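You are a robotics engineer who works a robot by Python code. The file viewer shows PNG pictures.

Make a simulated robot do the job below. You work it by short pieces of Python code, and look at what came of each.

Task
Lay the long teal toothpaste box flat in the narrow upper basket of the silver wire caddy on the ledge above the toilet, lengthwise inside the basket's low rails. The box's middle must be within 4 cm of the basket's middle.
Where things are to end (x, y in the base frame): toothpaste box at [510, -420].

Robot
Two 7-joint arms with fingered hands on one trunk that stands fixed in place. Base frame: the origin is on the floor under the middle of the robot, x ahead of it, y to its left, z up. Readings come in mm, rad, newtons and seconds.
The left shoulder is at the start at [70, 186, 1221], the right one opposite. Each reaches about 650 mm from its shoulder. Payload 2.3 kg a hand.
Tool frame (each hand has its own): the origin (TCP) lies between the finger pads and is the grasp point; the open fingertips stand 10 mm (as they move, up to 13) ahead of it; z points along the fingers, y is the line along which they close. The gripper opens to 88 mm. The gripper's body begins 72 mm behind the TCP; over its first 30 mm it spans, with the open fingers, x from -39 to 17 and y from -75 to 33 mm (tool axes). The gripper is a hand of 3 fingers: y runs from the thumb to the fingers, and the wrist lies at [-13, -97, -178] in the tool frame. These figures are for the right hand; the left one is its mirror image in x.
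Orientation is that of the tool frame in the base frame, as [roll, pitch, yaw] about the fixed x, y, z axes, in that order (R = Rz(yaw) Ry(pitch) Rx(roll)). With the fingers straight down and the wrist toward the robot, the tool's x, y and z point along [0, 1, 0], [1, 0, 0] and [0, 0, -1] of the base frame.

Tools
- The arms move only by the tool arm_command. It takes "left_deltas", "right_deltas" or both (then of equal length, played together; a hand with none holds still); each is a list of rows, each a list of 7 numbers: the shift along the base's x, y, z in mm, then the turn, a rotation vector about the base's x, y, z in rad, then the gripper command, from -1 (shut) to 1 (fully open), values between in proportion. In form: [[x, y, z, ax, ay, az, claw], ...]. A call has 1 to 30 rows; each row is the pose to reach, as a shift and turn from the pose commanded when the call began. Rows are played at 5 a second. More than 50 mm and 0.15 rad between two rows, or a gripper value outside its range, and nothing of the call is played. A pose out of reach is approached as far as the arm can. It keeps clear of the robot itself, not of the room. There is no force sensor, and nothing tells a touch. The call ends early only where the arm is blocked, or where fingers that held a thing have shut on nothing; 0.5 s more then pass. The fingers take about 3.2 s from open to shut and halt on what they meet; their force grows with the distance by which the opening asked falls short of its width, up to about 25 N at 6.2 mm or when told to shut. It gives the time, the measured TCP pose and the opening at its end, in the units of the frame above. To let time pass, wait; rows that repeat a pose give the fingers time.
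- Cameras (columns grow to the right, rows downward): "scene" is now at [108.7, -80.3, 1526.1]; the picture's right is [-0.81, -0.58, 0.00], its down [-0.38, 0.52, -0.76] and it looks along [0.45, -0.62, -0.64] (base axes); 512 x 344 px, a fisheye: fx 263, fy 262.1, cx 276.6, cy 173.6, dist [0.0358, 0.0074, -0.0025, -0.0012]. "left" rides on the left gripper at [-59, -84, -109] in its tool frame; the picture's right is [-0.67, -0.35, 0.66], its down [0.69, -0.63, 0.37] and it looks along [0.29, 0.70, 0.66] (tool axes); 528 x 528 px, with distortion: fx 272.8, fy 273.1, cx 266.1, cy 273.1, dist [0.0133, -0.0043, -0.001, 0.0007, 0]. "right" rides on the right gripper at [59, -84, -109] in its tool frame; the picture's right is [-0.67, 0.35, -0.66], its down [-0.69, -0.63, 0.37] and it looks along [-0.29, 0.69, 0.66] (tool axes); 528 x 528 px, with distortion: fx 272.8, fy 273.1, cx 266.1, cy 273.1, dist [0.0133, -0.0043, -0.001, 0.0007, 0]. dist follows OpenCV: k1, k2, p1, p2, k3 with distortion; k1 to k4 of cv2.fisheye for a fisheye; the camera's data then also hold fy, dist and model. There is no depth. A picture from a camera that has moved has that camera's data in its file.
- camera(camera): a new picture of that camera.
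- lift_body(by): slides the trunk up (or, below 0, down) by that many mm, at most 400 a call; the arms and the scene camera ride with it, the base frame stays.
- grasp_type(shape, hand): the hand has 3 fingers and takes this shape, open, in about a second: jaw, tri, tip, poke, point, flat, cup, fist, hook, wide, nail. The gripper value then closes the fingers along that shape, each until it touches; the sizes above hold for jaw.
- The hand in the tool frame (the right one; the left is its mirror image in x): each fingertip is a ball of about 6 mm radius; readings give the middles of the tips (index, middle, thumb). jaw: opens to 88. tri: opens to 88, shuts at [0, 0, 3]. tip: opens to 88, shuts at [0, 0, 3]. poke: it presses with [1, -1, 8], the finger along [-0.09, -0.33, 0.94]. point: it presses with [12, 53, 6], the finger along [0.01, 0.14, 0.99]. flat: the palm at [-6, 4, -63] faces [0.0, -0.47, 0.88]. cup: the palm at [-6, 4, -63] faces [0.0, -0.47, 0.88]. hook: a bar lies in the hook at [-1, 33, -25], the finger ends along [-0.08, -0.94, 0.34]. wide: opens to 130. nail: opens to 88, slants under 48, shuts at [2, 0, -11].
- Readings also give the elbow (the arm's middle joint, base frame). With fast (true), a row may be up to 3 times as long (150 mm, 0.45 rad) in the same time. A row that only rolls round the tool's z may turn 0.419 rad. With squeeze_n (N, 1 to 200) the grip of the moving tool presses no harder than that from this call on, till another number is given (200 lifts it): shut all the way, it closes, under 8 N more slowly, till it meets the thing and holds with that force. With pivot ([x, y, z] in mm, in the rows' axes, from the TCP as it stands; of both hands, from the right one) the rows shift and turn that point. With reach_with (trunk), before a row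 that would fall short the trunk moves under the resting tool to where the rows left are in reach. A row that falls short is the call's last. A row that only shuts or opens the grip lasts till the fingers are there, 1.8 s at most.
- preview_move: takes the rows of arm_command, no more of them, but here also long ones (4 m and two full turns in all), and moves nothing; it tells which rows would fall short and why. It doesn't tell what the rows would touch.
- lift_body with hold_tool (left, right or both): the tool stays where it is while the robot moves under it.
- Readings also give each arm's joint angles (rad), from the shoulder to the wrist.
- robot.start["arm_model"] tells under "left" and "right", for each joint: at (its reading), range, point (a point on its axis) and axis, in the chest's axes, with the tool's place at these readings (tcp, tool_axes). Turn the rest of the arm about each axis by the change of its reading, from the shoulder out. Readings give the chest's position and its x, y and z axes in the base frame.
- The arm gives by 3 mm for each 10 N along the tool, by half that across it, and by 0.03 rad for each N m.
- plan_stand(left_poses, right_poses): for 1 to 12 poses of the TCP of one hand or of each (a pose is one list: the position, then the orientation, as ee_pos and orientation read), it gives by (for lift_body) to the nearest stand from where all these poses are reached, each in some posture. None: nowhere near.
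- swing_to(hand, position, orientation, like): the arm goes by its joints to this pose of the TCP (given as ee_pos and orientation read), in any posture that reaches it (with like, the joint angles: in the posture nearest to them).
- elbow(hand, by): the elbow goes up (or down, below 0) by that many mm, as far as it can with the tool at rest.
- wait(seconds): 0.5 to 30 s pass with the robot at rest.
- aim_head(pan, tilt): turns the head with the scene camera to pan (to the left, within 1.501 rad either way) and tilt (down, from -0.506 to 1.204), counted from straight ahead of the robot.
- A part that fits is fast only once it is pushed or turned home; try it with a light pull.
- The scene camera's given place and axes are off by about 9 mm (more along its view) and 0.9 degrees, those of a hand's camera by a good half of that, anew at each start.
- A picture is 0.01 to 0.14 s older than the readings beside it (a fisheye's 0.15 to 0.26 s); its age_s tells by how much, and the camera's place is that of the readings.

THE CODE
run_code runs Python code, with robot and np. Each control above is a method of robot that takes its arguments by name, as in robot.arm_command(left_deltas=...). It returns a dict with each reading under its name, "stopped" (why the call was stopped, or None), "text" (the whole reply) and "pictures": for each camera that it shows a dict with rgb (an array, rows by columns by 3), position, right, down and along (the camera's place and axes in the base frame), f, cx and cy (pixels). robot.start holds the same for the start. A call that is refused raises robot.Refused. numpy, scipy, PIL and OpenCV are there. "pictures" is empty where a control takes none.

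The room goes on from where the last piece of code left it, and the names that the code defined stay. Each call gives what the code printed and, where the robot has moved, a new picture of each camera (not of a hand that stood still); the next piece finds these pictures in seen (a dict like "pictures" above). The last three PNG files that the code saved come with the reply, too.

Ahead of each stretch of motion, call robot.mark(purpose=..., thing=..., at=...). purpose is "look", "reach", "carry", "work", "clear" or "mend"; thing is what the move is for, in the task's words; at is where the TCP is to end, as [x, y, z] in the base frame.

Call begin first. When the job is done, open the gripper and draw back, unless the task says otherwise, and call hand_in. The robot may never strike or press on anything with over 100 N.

Request:
begin()

```text
The code runs in /workdir/runs/start0.
time: 0.0
left_ee_pos: [499.8, 184.2, 1245.7]
left_orientation: [-3.14, -0.001, 1.572]
left_gripper_width: 87.6
left_shape: jaw
left_fingertips: [[-5.3, 49.4, 1.7], [9.0, 50.5, 3.2], [-0.2, -50.2, 1.1]]
left_joint angles: [2.704, 0.04, -0.005, 1.216, -0.017, -0.84, -0.026]
left_elbow: [189.2, 196.0, 1415.6]
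right_ee_pos: [136.6, -384.2, 1345.1]
right_orientation: [-3.14, -0.002, 1.571]
right_gripper_width: 87.6
right_shape: jaw
right_fingertips: [[4.9, 49.1, 2.2], [-9.2, 50.3, 3.3], [-0.7, -50.2, 1.9]]
right_joint angles: [2.964, -0.002, -1.962, 1.377, 0.836, -1.988, -1.693]
right_elbow: [98.6, -205.6, 1448.2]
trunk travel left (down, up): [-779.0, 61.0]
chest position: [2.3, -2.2, 1220.0]
chest axes: [[1.0, -0.0006, -0.0021], [0.0006, 1.0, 0.0021], [0.0021, -0.0021, 1.0]]
head pan, tilt: [-0.948, 0.698]
at 0 s; pictures: scene, right, left
```

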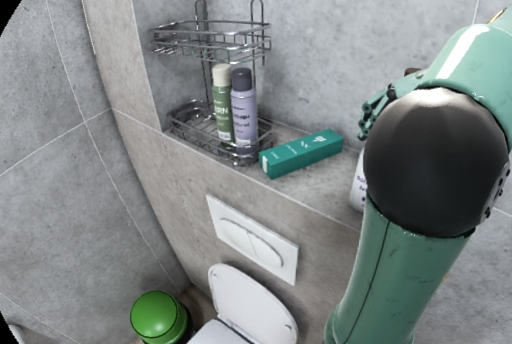

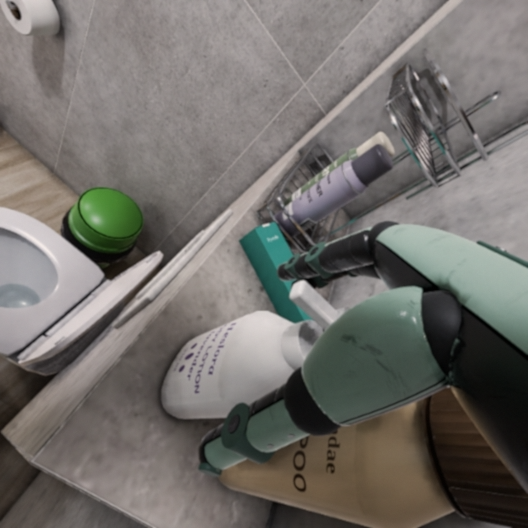

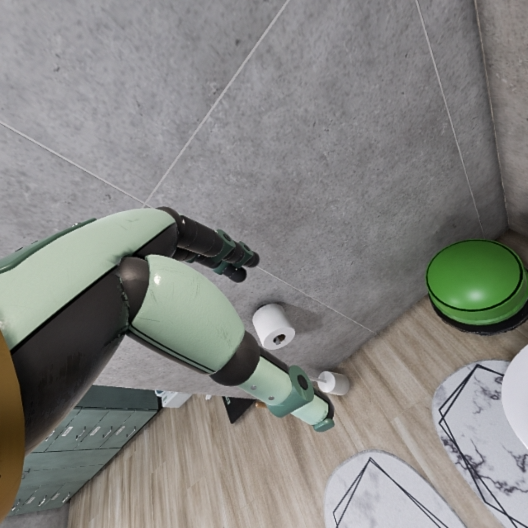

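```python
import cv2, json
from PIL import Image
s=robot.start
print({k:v for k,v in s.items() if k not in('pictures','text')})
for k,p in s['pictures'].items():
    print(k,{a:b for a,b in p.items() if a!='rgb'})
def up(p,name,box=None,k=3):
    im=p['rgb']
    if box: im=im[box[1]:box[3],box[0]:box[2]]
    Image.fromarray(cv2.resize(np.ascontiguousarray(im),None,fx=k,fy=k,interpolation=cv2.INTER_CUBIC)).save(name)
up(s['pictures']['scene'],'a.png',k=3)
up(s['pictures']['right'],'b.png',k=2.5)
```

```text
{'stopped': None, 'time': 0.0, 'left_ee_pos': [499.8, 184.2, 1245.7], 'left_orientation': [-3.14, -0.001, 1.572], 'left_gripper_width': 87.6, 'left_shape': 'jaw', 'left_fingertips': [[-5.3, 49.4, 1.7], [9.0, 50.5, 3.2], [-0.2, -50.2, 1.1]], 'left_joint angles': [2.704, 0.04, -0.005, 1.216, -0.017, -0.84, -0.026], 'left_elbow': [189.2, 196.0, 1415.6], 'right_ee_pos': [136.6, -384.2, 1345.1], 'right_orientation': [-3.14, -0.002, 1.571], 'right_gripper_width': 87.6, 'right_shape': 'jaw', 'right_fingertips': [[4.9, 49.1, 2.2], [-9.2, 50.3, 3.3], [-0.7, -50.2, 1.9]], 'right_joint angles': [2.964, -0.002, -1.962, 1.377, 0.836, -1.988, -1.693], 'right_elbow': [98.6, -205.6, 1448.2], 'trunk travel left (down, up)': [-779.0, 61.0], 'chest position': [2.3, -2.2, 1220.0], 'chest axes': [[1.0, -0.0006, -0.0021], [0.0006, 1.0, 0.0021], [0.0021, -0.0021, 1.0]], 'head pan, tilt': [-0.948, 0.698], 'arm_model': {'left': {'at': [2.70386, 0.04014, -0.00559, 1.21684, -0.01728, -0.83985, -0.02583], 'range': [[-1.15192, 2.96706], [-0.40143, 2.56563], [-2.56563, 2.56563], [0.03491, 2.51327], [-2.86234, 2.86234], [-2.00713, 2.00713], [-3.00197, 3.00197]], 'point': [[67.4, 134.8, -0.5], [67.4, 188.5, -0.6], [96.4, 191.4, 61.6], [184.8, 198.2, 196.9], [254.0, 200.4, 214.3], [397.1, 203.1, 202.5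], [430.3, 203.0, 158.7]], 'axis': [[0.0, -1.0, 0.0021], [-0.9066, 0.0009, 0.422], [-0.4217, -0.0421, -0.9058], [-0.022, 0.9991, -0.0362], [-0.9964, -0.019, 0.0821], [0.0206, -0.9996, 0.0191], [-0.6043, 0.0027, 0.7967]], 'slides': [False, False, False, False, False, False, False], 'tcp': [494.5, 189.8, 25.0], 'tool_axes': [[0.0, 1.0, -0.0034], [1.0, 0.0, 0.0031], [0.0031, -0.0034, -1.0]]}, 'right': {'at': [2.96357, -0.00244, -1.96123, 1.37741, 0.83566, -1.98845, -1.69332], 'range': [[-1.15192, 2.96706], [-0.40143, 2.56563], [-2.56563, 2.56563], [0.03491, 2.51327], [-2.86234, 2.86234], [-2.00713, 2.00713], [-3.00197, 3.00197]], 'point': [[67.4, -129.6, 0.1], [67.4, -183.4, 0.2], [79.4, -183.1, 67.7], [98.8, -203.6, 227.1], [81.9, -260.7, 266.5], [34.0, -390.9, 303.6], [67.1, -391.0, 259.8]], 'axis': [[0.0, -1.0, 0.0021], [0.9846, -0.0004, -0.175], [0.175, 0.0045, 0.9846], [0.9106, -0.3809, -0.1601], [-0.3337, -0.9065, 0.2586], [-0.7915, 0.1204, -0.5992], [0.6034, -0.0021, -0.7974]], 'slides': [False, False, False, False, False, False, False], 'tcp': [131.2, -378.7, 126.0], 'tool_axes': [[-0.0001, 1.0, -0.0027], [1.0, 0.0001, 0.002], [0.002, -0.0027, -1.0]]}}}
scene {'position': array([ 108.7,  -80.3, 1526.1]), 'right': array([-8.128e-01, -5.825e-01,  5.000e-04]), 'down': array([-0.3757,  0.5237, -0.7646]), 'along': array([ 0.4451, -0.6217, -0.6445]), 'f': 263.0, 'cx': 276.6, 'cy': 173.6, 'fy': 262.1, 'dist': array([ 0.0358,  0.0074, -0.0025, -0.0012]), 'model': 'fisheye', 'age_s': 0.201}
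right {'position': array([  54. , -324.6, 1454.6]), 'right': array([ 0.3515, -0.6696,  0.6543]), 'down': array([-0.63  , -0.6861, -0.3638]), 'along': array([ 0.6924, -0.2843, -0.663 ]), 'f': 272.8, 'cx': 266.1, 'cy': 273.1, 'fy': 273.1, 'dist': array([ 0.0133, -0.0043, -0.001 ,  0.0007,  0.    ]), 'model': 'radial', 'age_s': 0.116}
left {'position': array([ 417.2,  125.6, 1353. ]), 'right': array([-0.3501, -0.6696, -0.655 ]), 'down': array([-0.629 ,  0.6862, -0.3652]), 'along': array([ 0.694 ,  0.2841, -0.6616]), 'f': 272.8, 'cx': 266.1, 'cy': 273.1, 'fy': 273.1, 'dist': array([ 0.0133, -0.0043, -0.001 ,  0.0007,  0.    ]), 'model': 'radial', 'age_s': 0.117}
at 0 s; pictures: a.png, b.png
```

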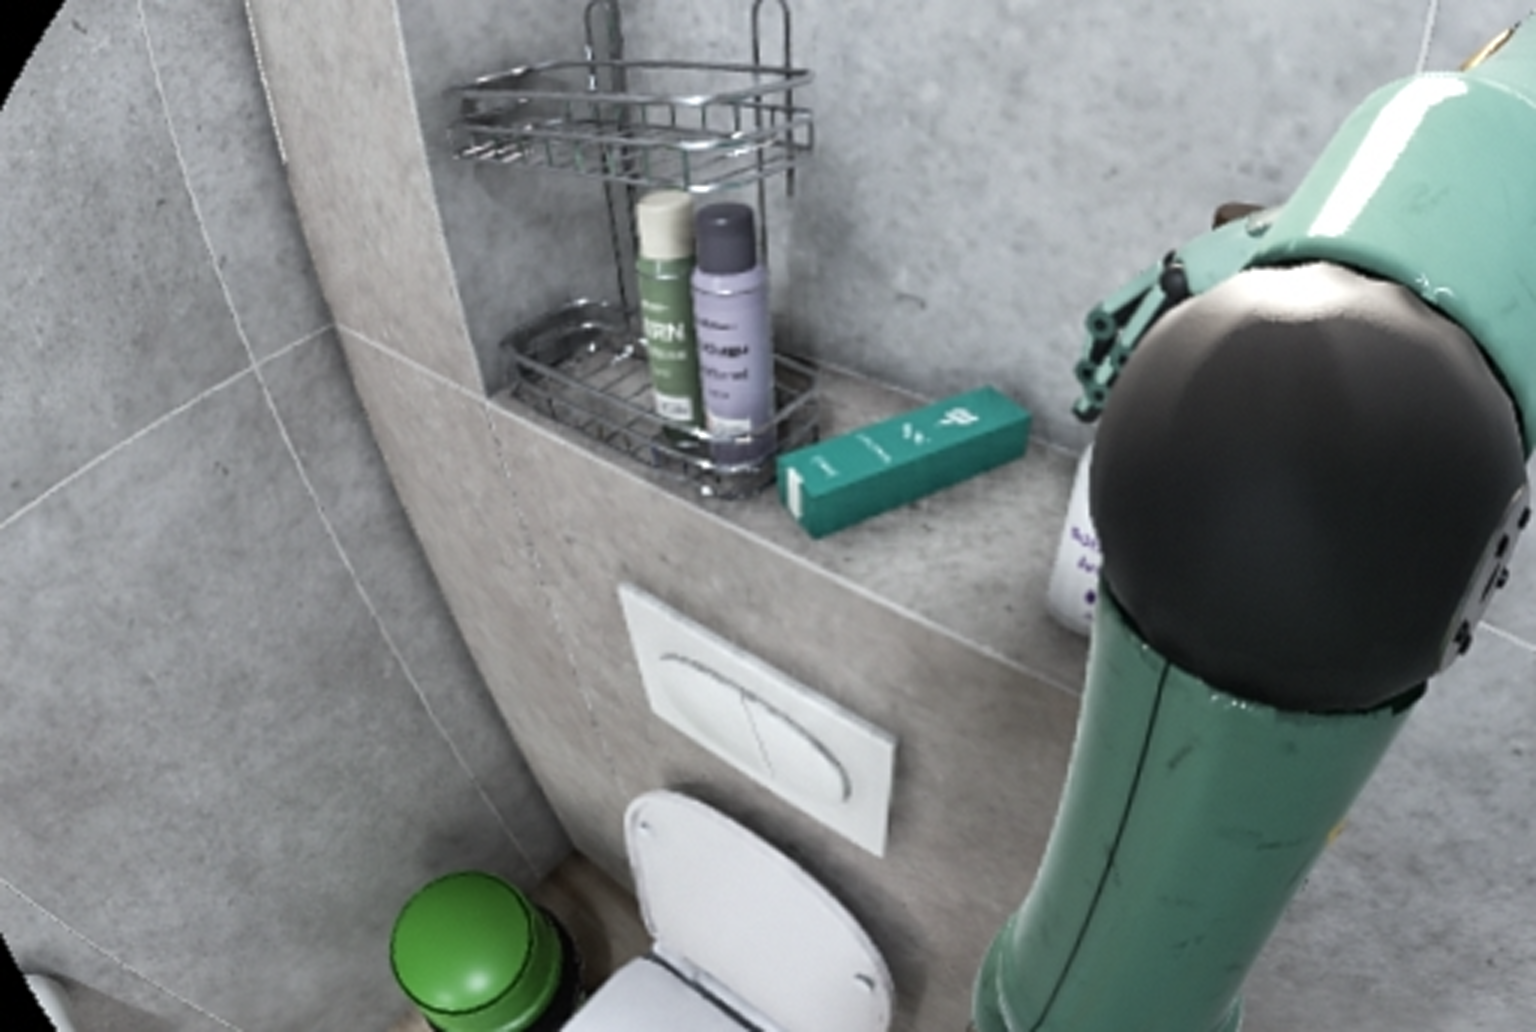

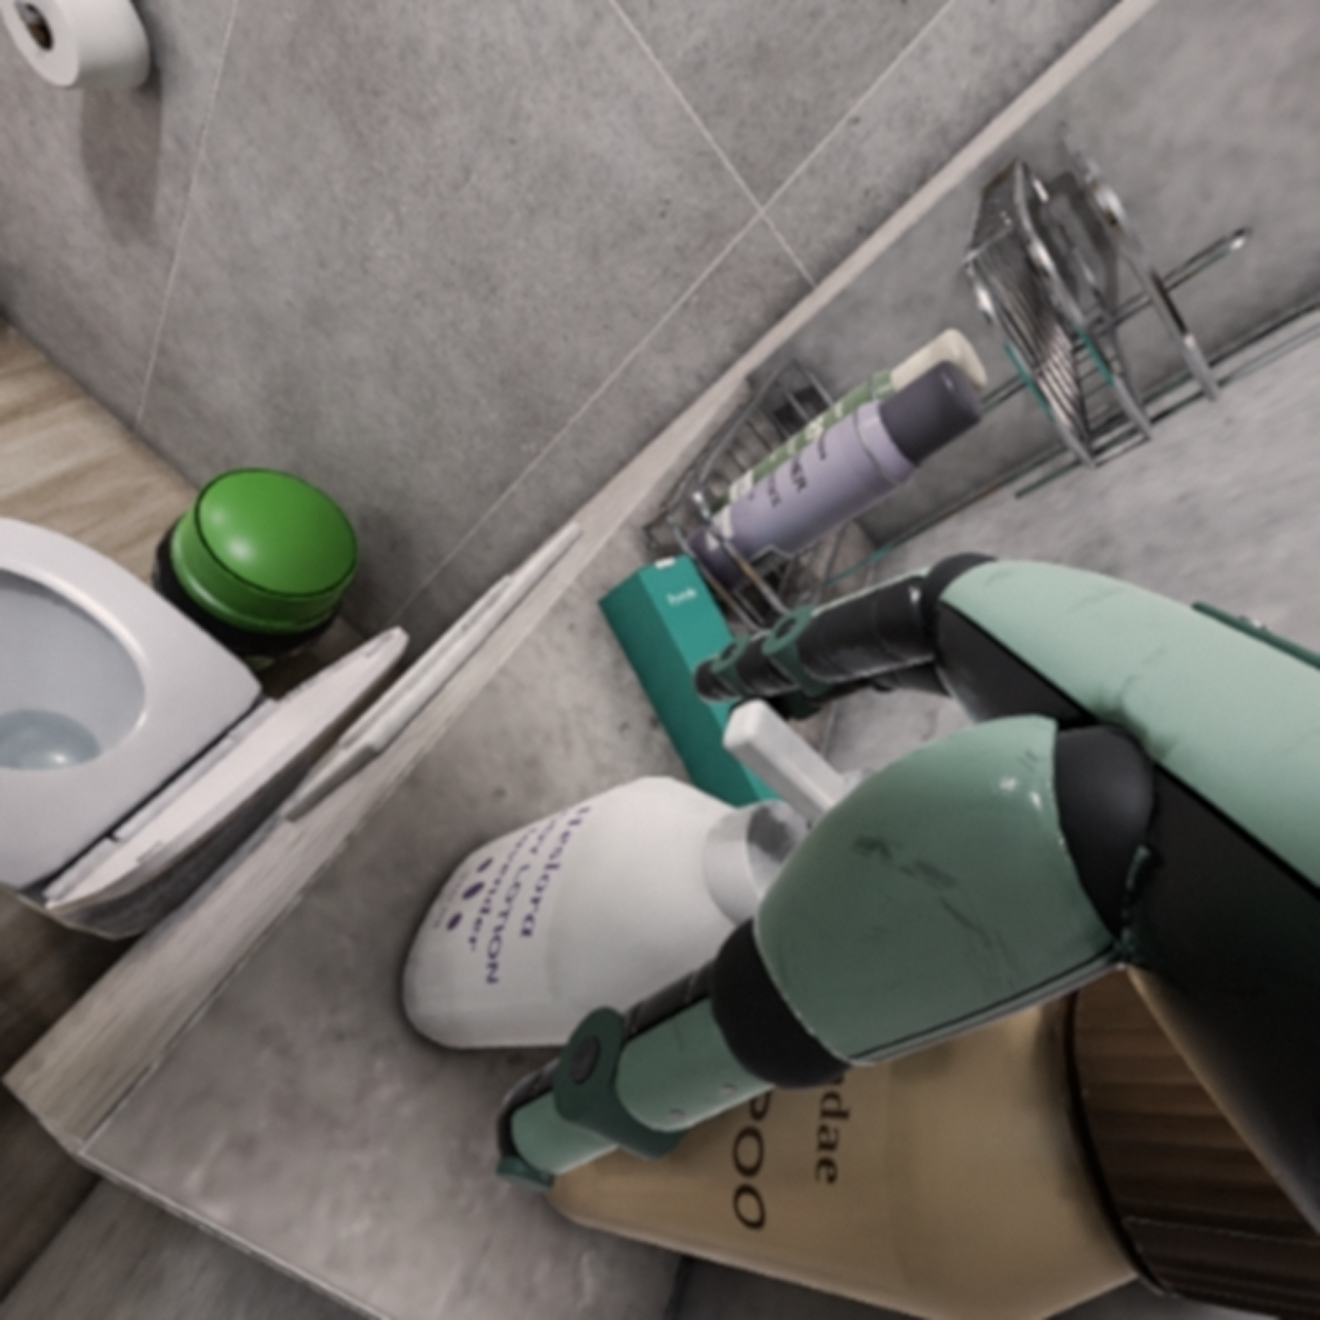

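```python
from scipy.spatial.transform import Rotation as Rot
from scipy.optimize import least_squares
def K(p): return np.array([[p['f'],0,p['cx']],[0,p['fy'],p['cy']],[0,0,1.]])
def Rc(p):
    M=np.array([p['right'],p['down'],p['along']]).T
    u,_,vt=np.linalg.svd(M); return u@vt
def ray(p,uv):
    a=np.array(uv,float).reshape(1,1,2)
    if p['model']=='fisheye': n=cv2.fisheye.undistortPoints(a,K(p),np.array(p['dist'],float))
    else: n=cv2.undistortPoints(a,K(p),np.array(p['dist'],float))
    d=Rc(p)@np.array([*n.ravel(),1]); return np.array(p['position'],float),d/np.linalg.norm(d)
def proj(p,P):
    P=np.array(P,float).reshape(-1,3); c=(P-p['position'])@Rc(p)
    if p['model']=='fisheye': uv,_=cv2.fisheye.projectPoints(c.reshape(-1,1,3),np.zeros(3),np.zeros(3),K(p),np.array(p['dist'],float))
    else: uv,_=cv2.projectPoints(c.reshape(-1,1,3),np.zeros(3),np.zeros(3),K(p),np.array(p['dist'],float))
    return uv.reshape(-1,2)
def tri(*obs):
    A=np.zeros((3,3));b=np.zeros(3);rs=[ray(p,uv) for p,uv in obs]
    for o,d in rs:
        M=np.eye(3)-np.outer(d,d);A+=M;b+=M@o
    X=np.linalg.solve(A,b)
    return X.round(1),[round(float(np.linalg.norm(np.cross(X-o,d))),1) for o,d in rs]
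def onplane(p,uv,ax,val):
    o,d=ray(p,uv);return (o+d*(val-o[ax])/d[ax]).round(1)
def zoom(p,name,box,k=8,pts=None,lines=None,step=10):
    im=np.ascontiguousarray(p['rgb'][box[1]:box[3],box[0]:box[2]])
    im=cv2.resize(im,None,fx=k,fy=k,interpolation=cv2.INTER_CUBIC)
    f=lambda u,v:(int(round((u-box[0]+.5)*k)),int(round((v-box[1]+.5)*k)))
    for u in range(-(-box[0]//step)*step,box[2],step):
        x=f(u,0)[0];cv2.line(im,(x,0),(x,8),(255,255,0),1);cv2.putText(im,str(u),(x-12,20),0,.38,(255,255,0),1)
        for v in range(-(-box[1]//step)*step,box[3],step): cv2.circle(im,f(u,v),1,(255,255,0),-1)
    for v in range(-(-box[1]//step)*step,box[3],step):
        y=f(0,v)[1];cv2.line(im,(0,y),(8,y),(255,255,0),1);cv2.putText(im,str(v),(10,y+4),0,.38,(255,255,0),1)
    if pts is not None:
        for u,v in proj(p,pts): cv2.circle(im,f(u,v),3,(255,0,0),-1)
    if lines is not None:
        for a,b in lines:
            q=proj(p,np.linspace(a,b,12))
            for i in range(11): cv2.line(im,f(*q[i]),f(*q[i+1]),(255,0,0),1,cv2.LINE_AA)
    Image.fromarray(im).save(name)
def snap(cam,n=6):
    ps=[robot.camera(camera=cam)['pictures'][cam] for i in range(n)]
    p=dict(ps[-1]);p['rgb']=np.mean([q['rgb'].astype(float) for q in ps],0).round().astype(np.uint8);return p
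S0=s['pictures']['scene'];R0=s['pictures']['right'];L0=s['pictures']['left']
zoom(S0,'a.png',(240,105,380,215),k=9)
zoom(R0,'b.png',(220,130,380,340),k=6)
zoom(S0,'c.png',(135,0,290,90),k=9)
```

```text
at 0 s; pictures: a.png, b.png, c.png
```

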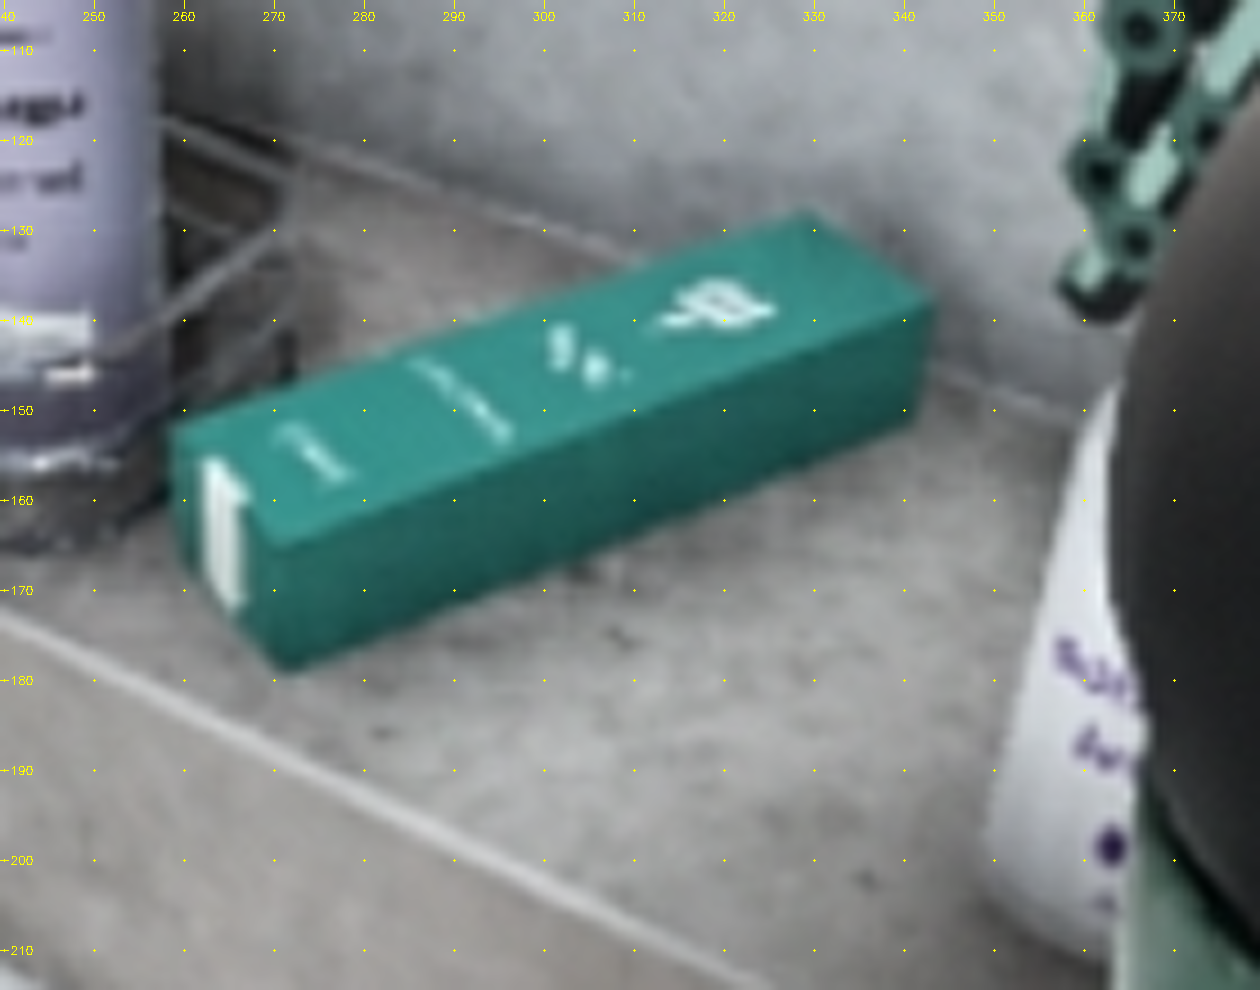

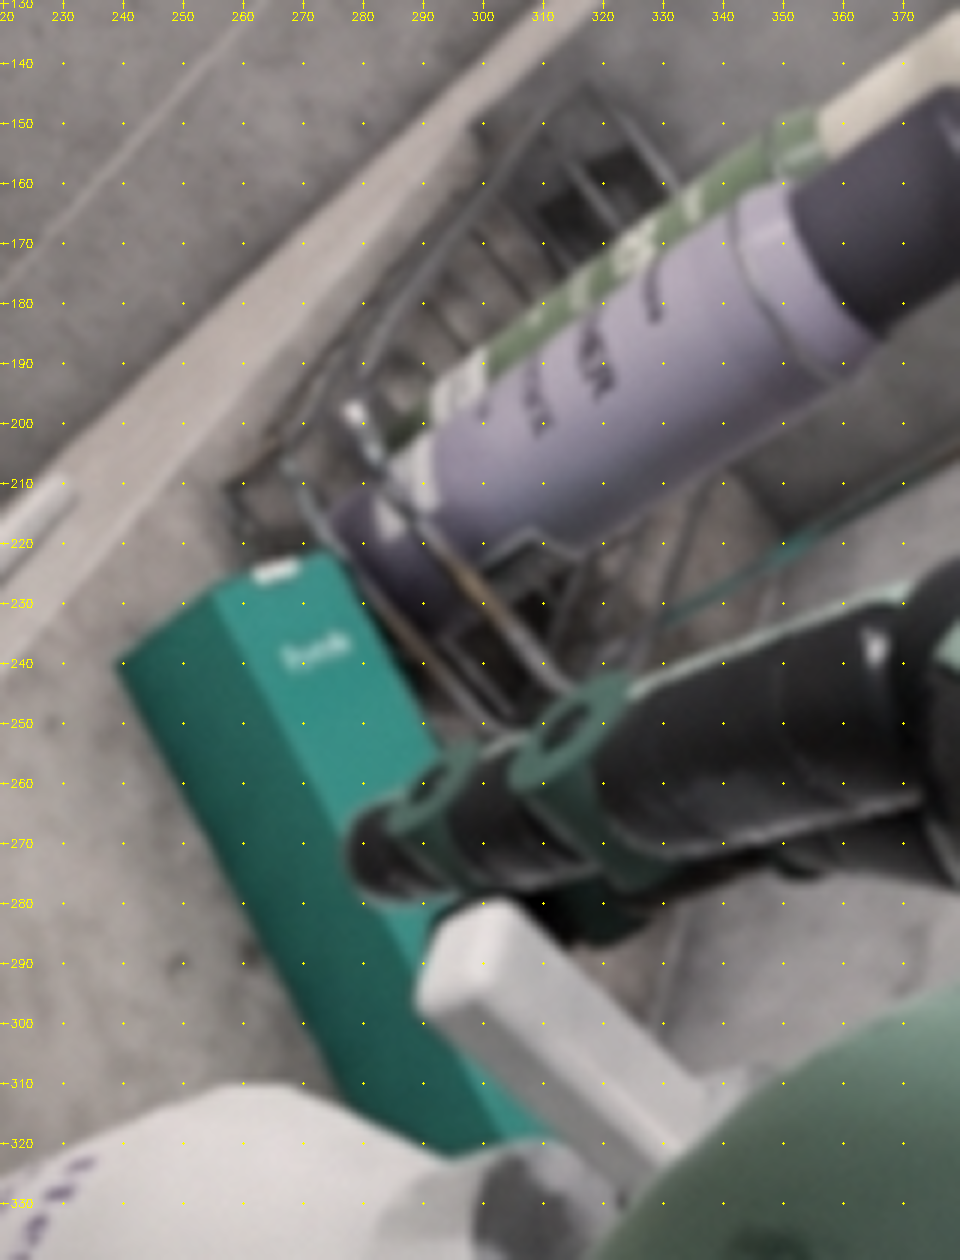

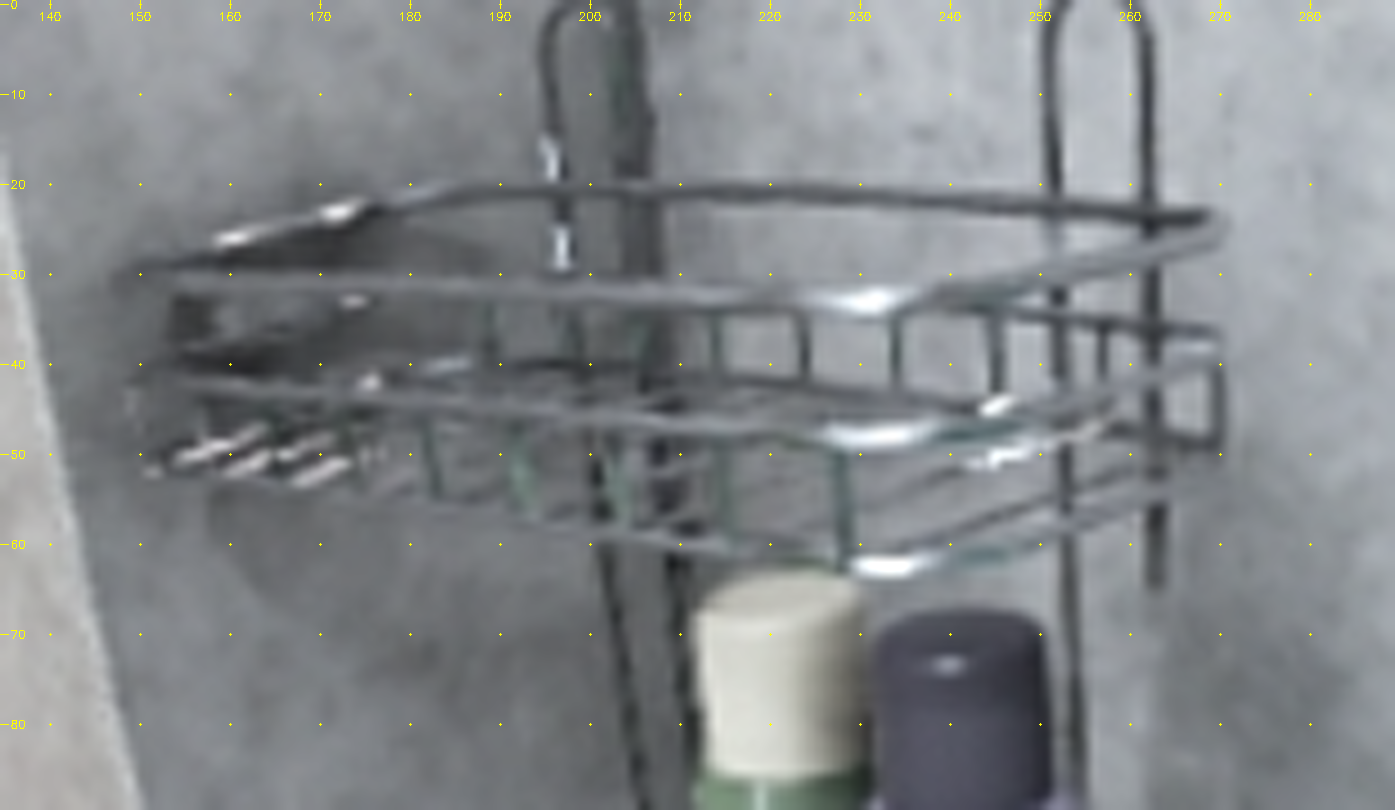

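```python
print('box near-bottom',tri((S0,(271.3,179.5)),(R0,(238.8,240))))
print('box near-top',tri((S0,(270.5,165)),(R0,(255,228))))
print('box far-top',tri((S0,(258.3,152.3)),(R0,(274.5,221))))
print('niche corner',tri((S0,(163,132)),(R0,(298,150.5))))
print('tile cross',tri((S0,(85.5,121.7)),(R0,(304.6,84.6))))
print('purple top',tri((S0,(241,70.5)),(R0,(385,156))))
zoom(R0,'a.png',(370,45,528,210),k=8)
zoom(S0,'b.png',(150,85,290,180),k=9)
```

```text
box near-bottom (array([ 331.9, -375.8, 1197.4]), [1.6, 1.6])
box near-top (array([ 333.8, -376.4, 1231.2]), [1.5, 1.5])
box far-top (array([ 375.3, -392.9, 1232.6]), [1.6, 1.6])
niche corner (array([ 665.2, -358.4, 1200.3]), [1.2, 1.2])
tile cross (array([1005.8, -250.1, 1193.3]), [0.3, 0.3])
purple top (array([ 431.2, -420.3, 1378.6]), [0.2, 0.2])
at 0 s; pictures: a.png, b.png
```

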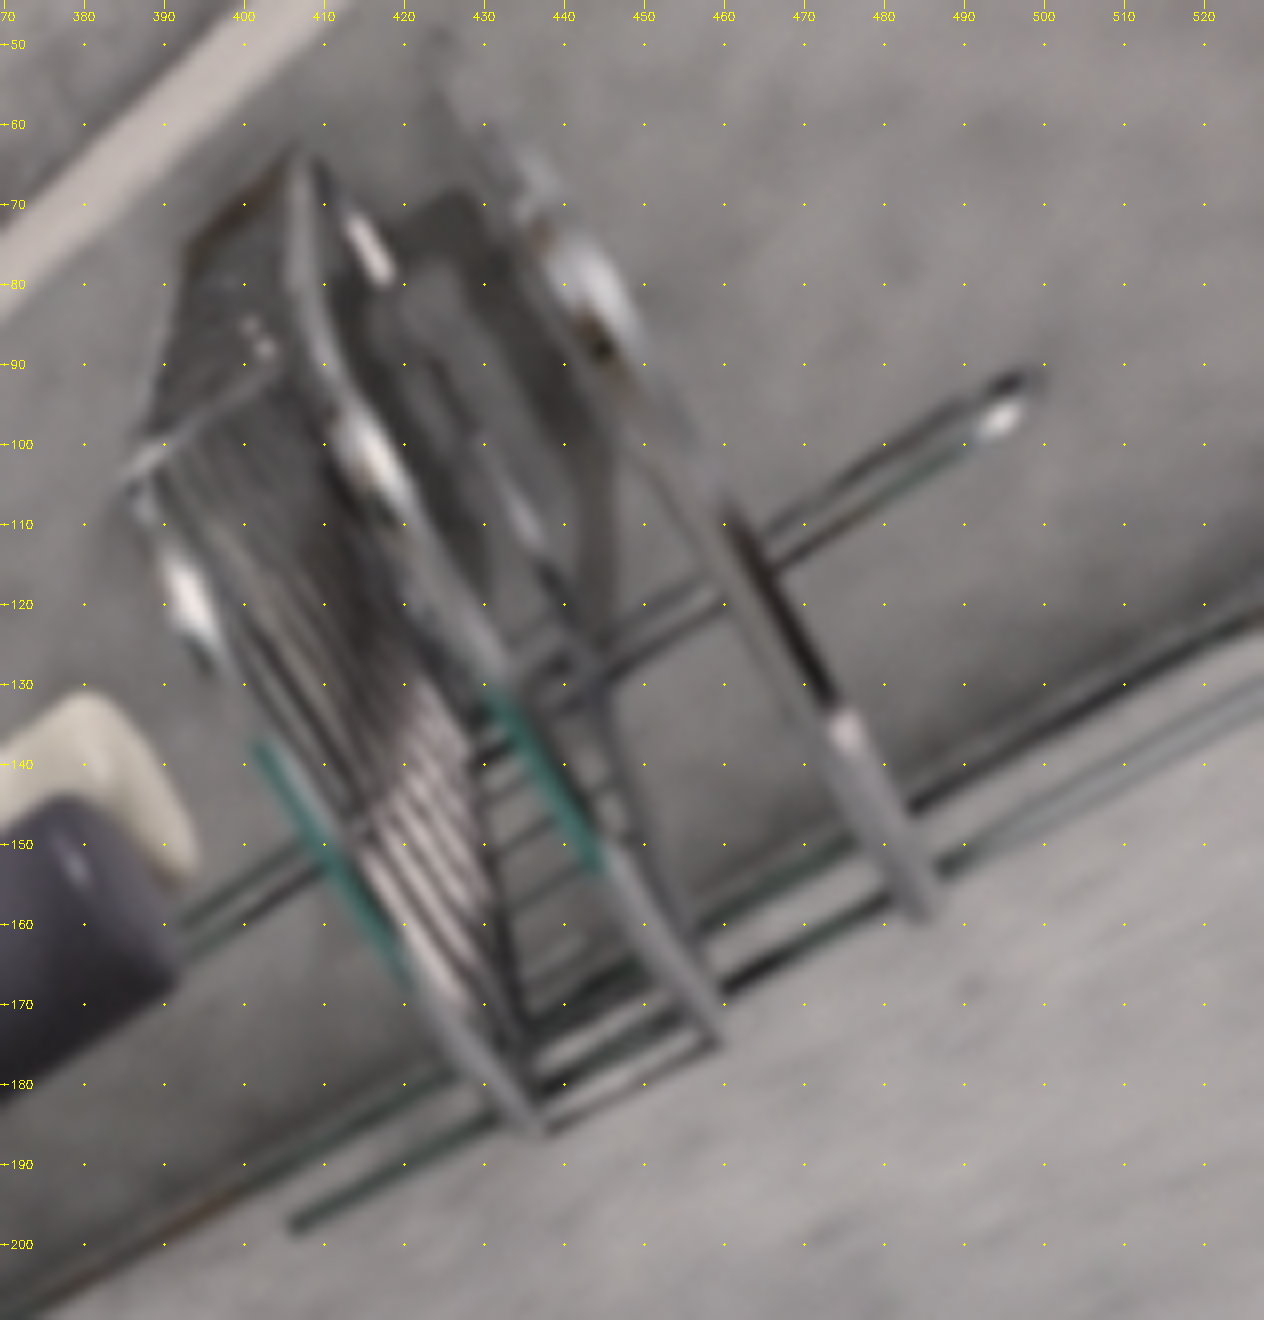

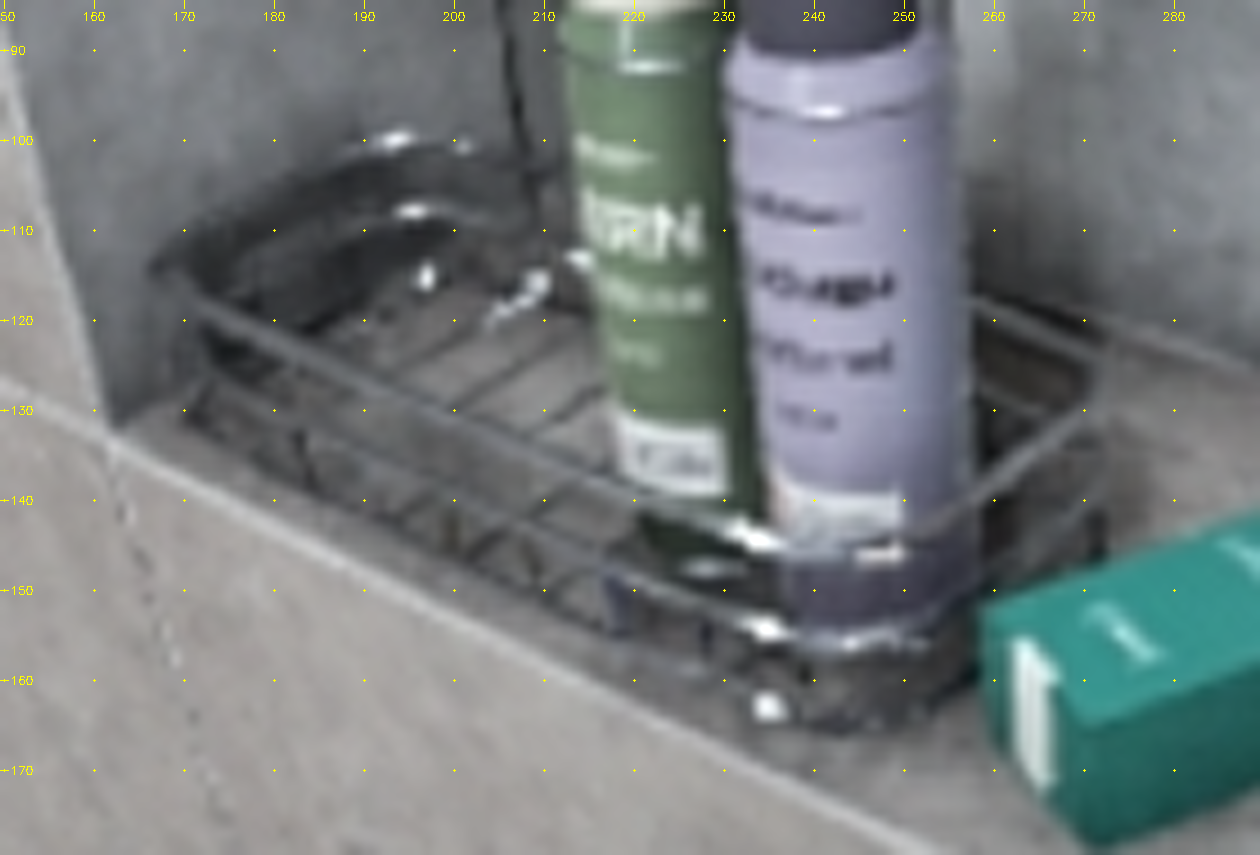

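```python
print('box top corners');
for uv in [(270.5,165),(258.3,152.3),(329,127.5),(343.5,137.5)]: print(onplane(S0,uv,2,1233))
print('box bottom');
for uv in [(271.3,179.5),(341,151.5),(259.5,166.5)]: print(onplane(S0,uv,2,1199))
print('ledge front');
for uv in [(163,133),(200,151),(240,173),(320,213),(358,230)]: print(onplane(S0,uv,2,1200))
print('ledge back');
for uv in [(272,120.5),(310,133),(345,147),(358,151)]: print(onplane(S0,uv,2,1200))
print('ledge back R',[onplane(R0,uv,2,1200) for uv in [(349,218),(334,280),(329,300),(272,505),(268,525),(32,461),(150,526)]])
print('back right top rail',tri((S0,(270,24)),(R0,(485,159))))
print('back right mid rail',tri((S0,(270,37)),(R0,(459,175))))
print('back right low rail',tri((S0,(270,49)),(R0,(437,186))))
print('wire end',tri((S0,(263,65)),(R0,(406,198))))
print('front right vertical top',tri((S0,(228,48)),(R0,(409,88))))
print('front right vertical bot',tri((S0,(228.3,62)),(R0,(385.5,104))))
print('front left top',tri((S0,(148,30)),(R0,(423,55))))
print('front left mid',tri((S0,(149,42)),(R0,(407,64))))
print('front left low',tri((S0,(151,52)),(R0,(393,76))))
print('left loop top',tri((S0,(200.5,0)),(R0,(499,92))))
print('pump nozzle',[onplane(R0,(298,285),2,z) for z in (1320,1340,1360)])
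print('lotion base',[onplane(R0,uv,2,1200) for uv in ((162,395),(175,418))],[onplane(S0,uv,2,1200) for uv in ((349,200),(360,210))])
print(proj(S0,[[136.6+50,-384.2,1343]]),proj(R0,[[136.6+49,-384.2+5,1343],[136.6-50.2,-384.9,1343]]))
```

```text
box top corners
[ 334.1 -376.2 1233. ]
[ 376.8 -394.3 1233. ]
[ 309.4 -562.6 1233. ]
[ 265.1 -543.5 1233. ]
box bottom
[ 332.6 -376.  1199. ]
[ 263.8 -539.5 1199. ]
[ 375.2 -393.9 1199. ]
ledge front
[ 663.5 -357.  1200. ]
[ 516.8 -359.4 1200. ]
[ 392.7 -354.9 1200. ]
[ 216.5 -354.2 1200. ]
[ 147.8 -356.9 1200. ]
ledge back
[ 467.5 -560.9 1200. ]
[ 357.1 -564.3 1200. ]
[ 263.2 -560.1 1200. ]
[ 232.6 -563.7 1200. ]
ledge back R [array([ 655.8, -551.7, 1200. ]), array([ 435.7, -558.5, 1200. ]), array([ 384.4, -559.7, 1200. ]), array([  98.6, -558.3, 1200. ]), array([  83.9, -560.1, 1200. ]), array([  47.3, -356.3, 1200. ]), array([  46.7, -450.9, 1200. ])]
back right top rail (array([ 408.4, -478.1, 1457.2]), [0.7, 0.7])
back right mid rail (array([ 411. , -481.2, 1432. ]), [0.5, 0.5])
back right low rail (array([ 410.1, -479.8, 1409.5]), [0.1, 0.1])
wire end (array([ 430.1, -482.8, 1372.6]), [0.9, 0.9])
front right vertical top (array([ 410.2, -371.7, 1433.1]), [0.4, 0.4])
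front right vertical bot (array([ 409.3, -369.2, 1410.3]), [0.8, 0.8])
front left top (array([ 669. , -379.8, 1454.6]), [2.0, 2.0])
front left mid (array([ 659.9, -372.7, 1430.7]), [0.2, 0.2])
front left low (array([ 658.4, -372.2, 1407.5]), [0.2, 0.2])
left loop top (array([ 598.3, -480.2, 1504.4]), [0.8, 0.8])
pump nozzle [array([ 211.8, -412.3, 1320. ]), array([ 188.3, -399.3, 1340. ]), array([ 164.9, -386.2, 1360. ])]
lotion base [array([ 119.9, -404. , 1200. ]), array([ 111.4, -425.2, 1200. ])] [array([ 188.3, -410.3, 1200. ]), array([ 162.2, -399.2, 1200. ])]
[[360.89744573 137.80038511]] [[280.90586149 265.76461812]
 [214.99403617 421.40640073]]
at 0 s; pictures: none, as the robot has not moved
```

```python
S0=snap('scene');R0=snap('right')
robot.mark(purpose="look",thing="upper basket of the wire caddy",at=[136.6,-384.2,1345.1])
r=robot.aim_head(pan=-0.9,tilt=0.33)
print(r['text'])
S1=snap('scene')
up(S1,'a.png',k=3)
```

```text
time: 1.2
left_ee_pos: [499.5, 184.5, 1244.8]
left_orientation: [-3.14, -0.002, 1.57]
left_gripper_width: 87.6
left_shape: jaw
left_fingertips: [[-5.3, 49.4, 1.7], [9.0, 50.5, 3.2], [-0.2, -50.2, 1.1]]
left_joint angles: [2.704, 0.04, -0.005, 1.215, -0.017, -0.843, -0.026]
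left_elbow: [189.2, 196.0, 1415.6]
right_ee_pos: [136.7, -384.0, 1345.0]
right_orientation: [-3.138, -0.002, 1.571]
right_gripper_width: 87.6
right_shape: jaw
right_fingertips: [[4.9, 49.1, 2.2], [-9.2, 50.3, 3.3], [-0.7, -50.2, 1.9]]
right_joint angles: [2.964, -0.003, -1.962, 1.379, 0.836, -1.988, -1.693]
right_elbow: [98.6, -205.6, 1448.2]
trunk travel left (down, up): [-779.0, 61.0]
chest position: [2.0, -2.3, 1220.0]
chest axes: [[1.0, 0.0, -0.0022], [0.0, 1.0, 0.0021], [0.0022, -0.0021, 1.0]]
head pan, tilt: [-0.901, 0.332]
at 1 s; pictures: scene, a.png
```

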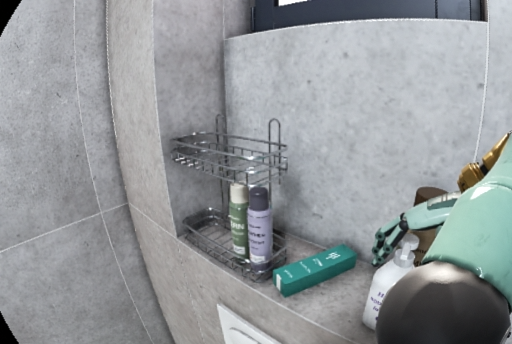

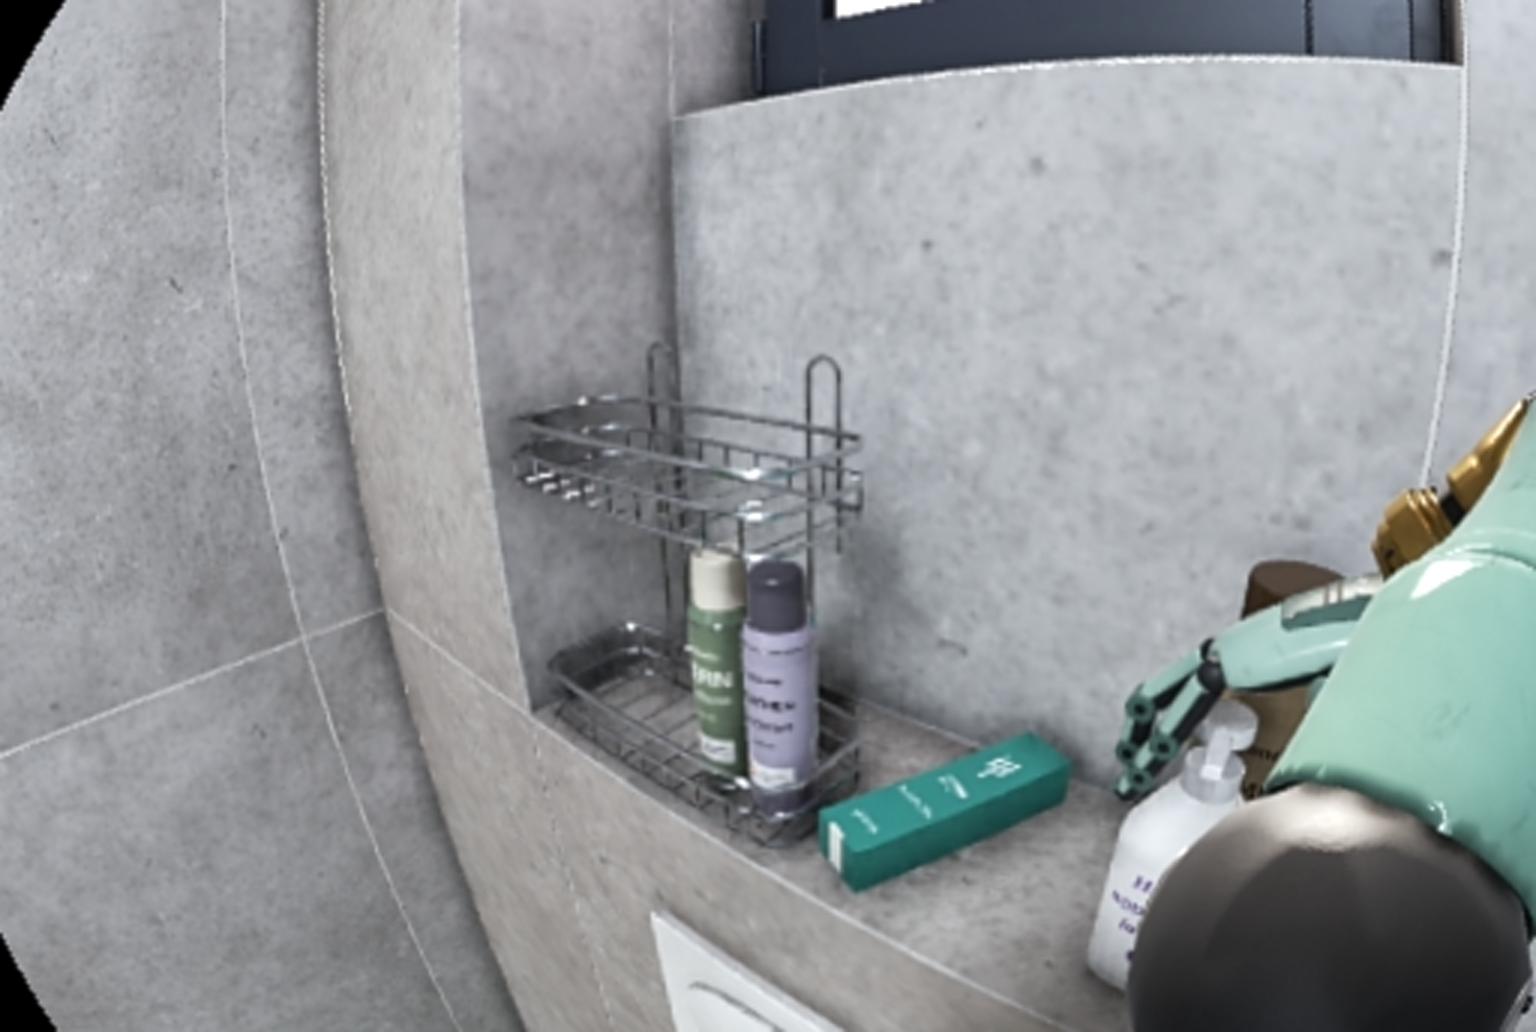

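```python
print({a:b for a,b in S1.items() if a!='rgb'})
zoom(S1,'a.png',(350,120,512,344),k=6)
zoom(S1,'b.png',(160,105,300,200),k=10)
zoom(R0,'c.png',(150,260,528,528),k=4,step=20)
```

```text
{'position': array([ 118.8,  -85.9, 1563.1]), 'right': array([-7.840e-01, -6.207e-01,  4.000e-04]), 'down': array([-0.2037,  0.2567, -0.9448]), 'along': array([ 0.5863, -0.7408, -0.3277]), 'f': 263.0, 'cx': 276.6, 'cy': 173.6, 'fy': 262.1, 'dist': array([ 0.0358,  0.0074, -0.0025, -0.0012]), 'model': 'fisheye', 'age_s': 0.221}
at 1 s; pictures: a.png, b.png, c.png
```

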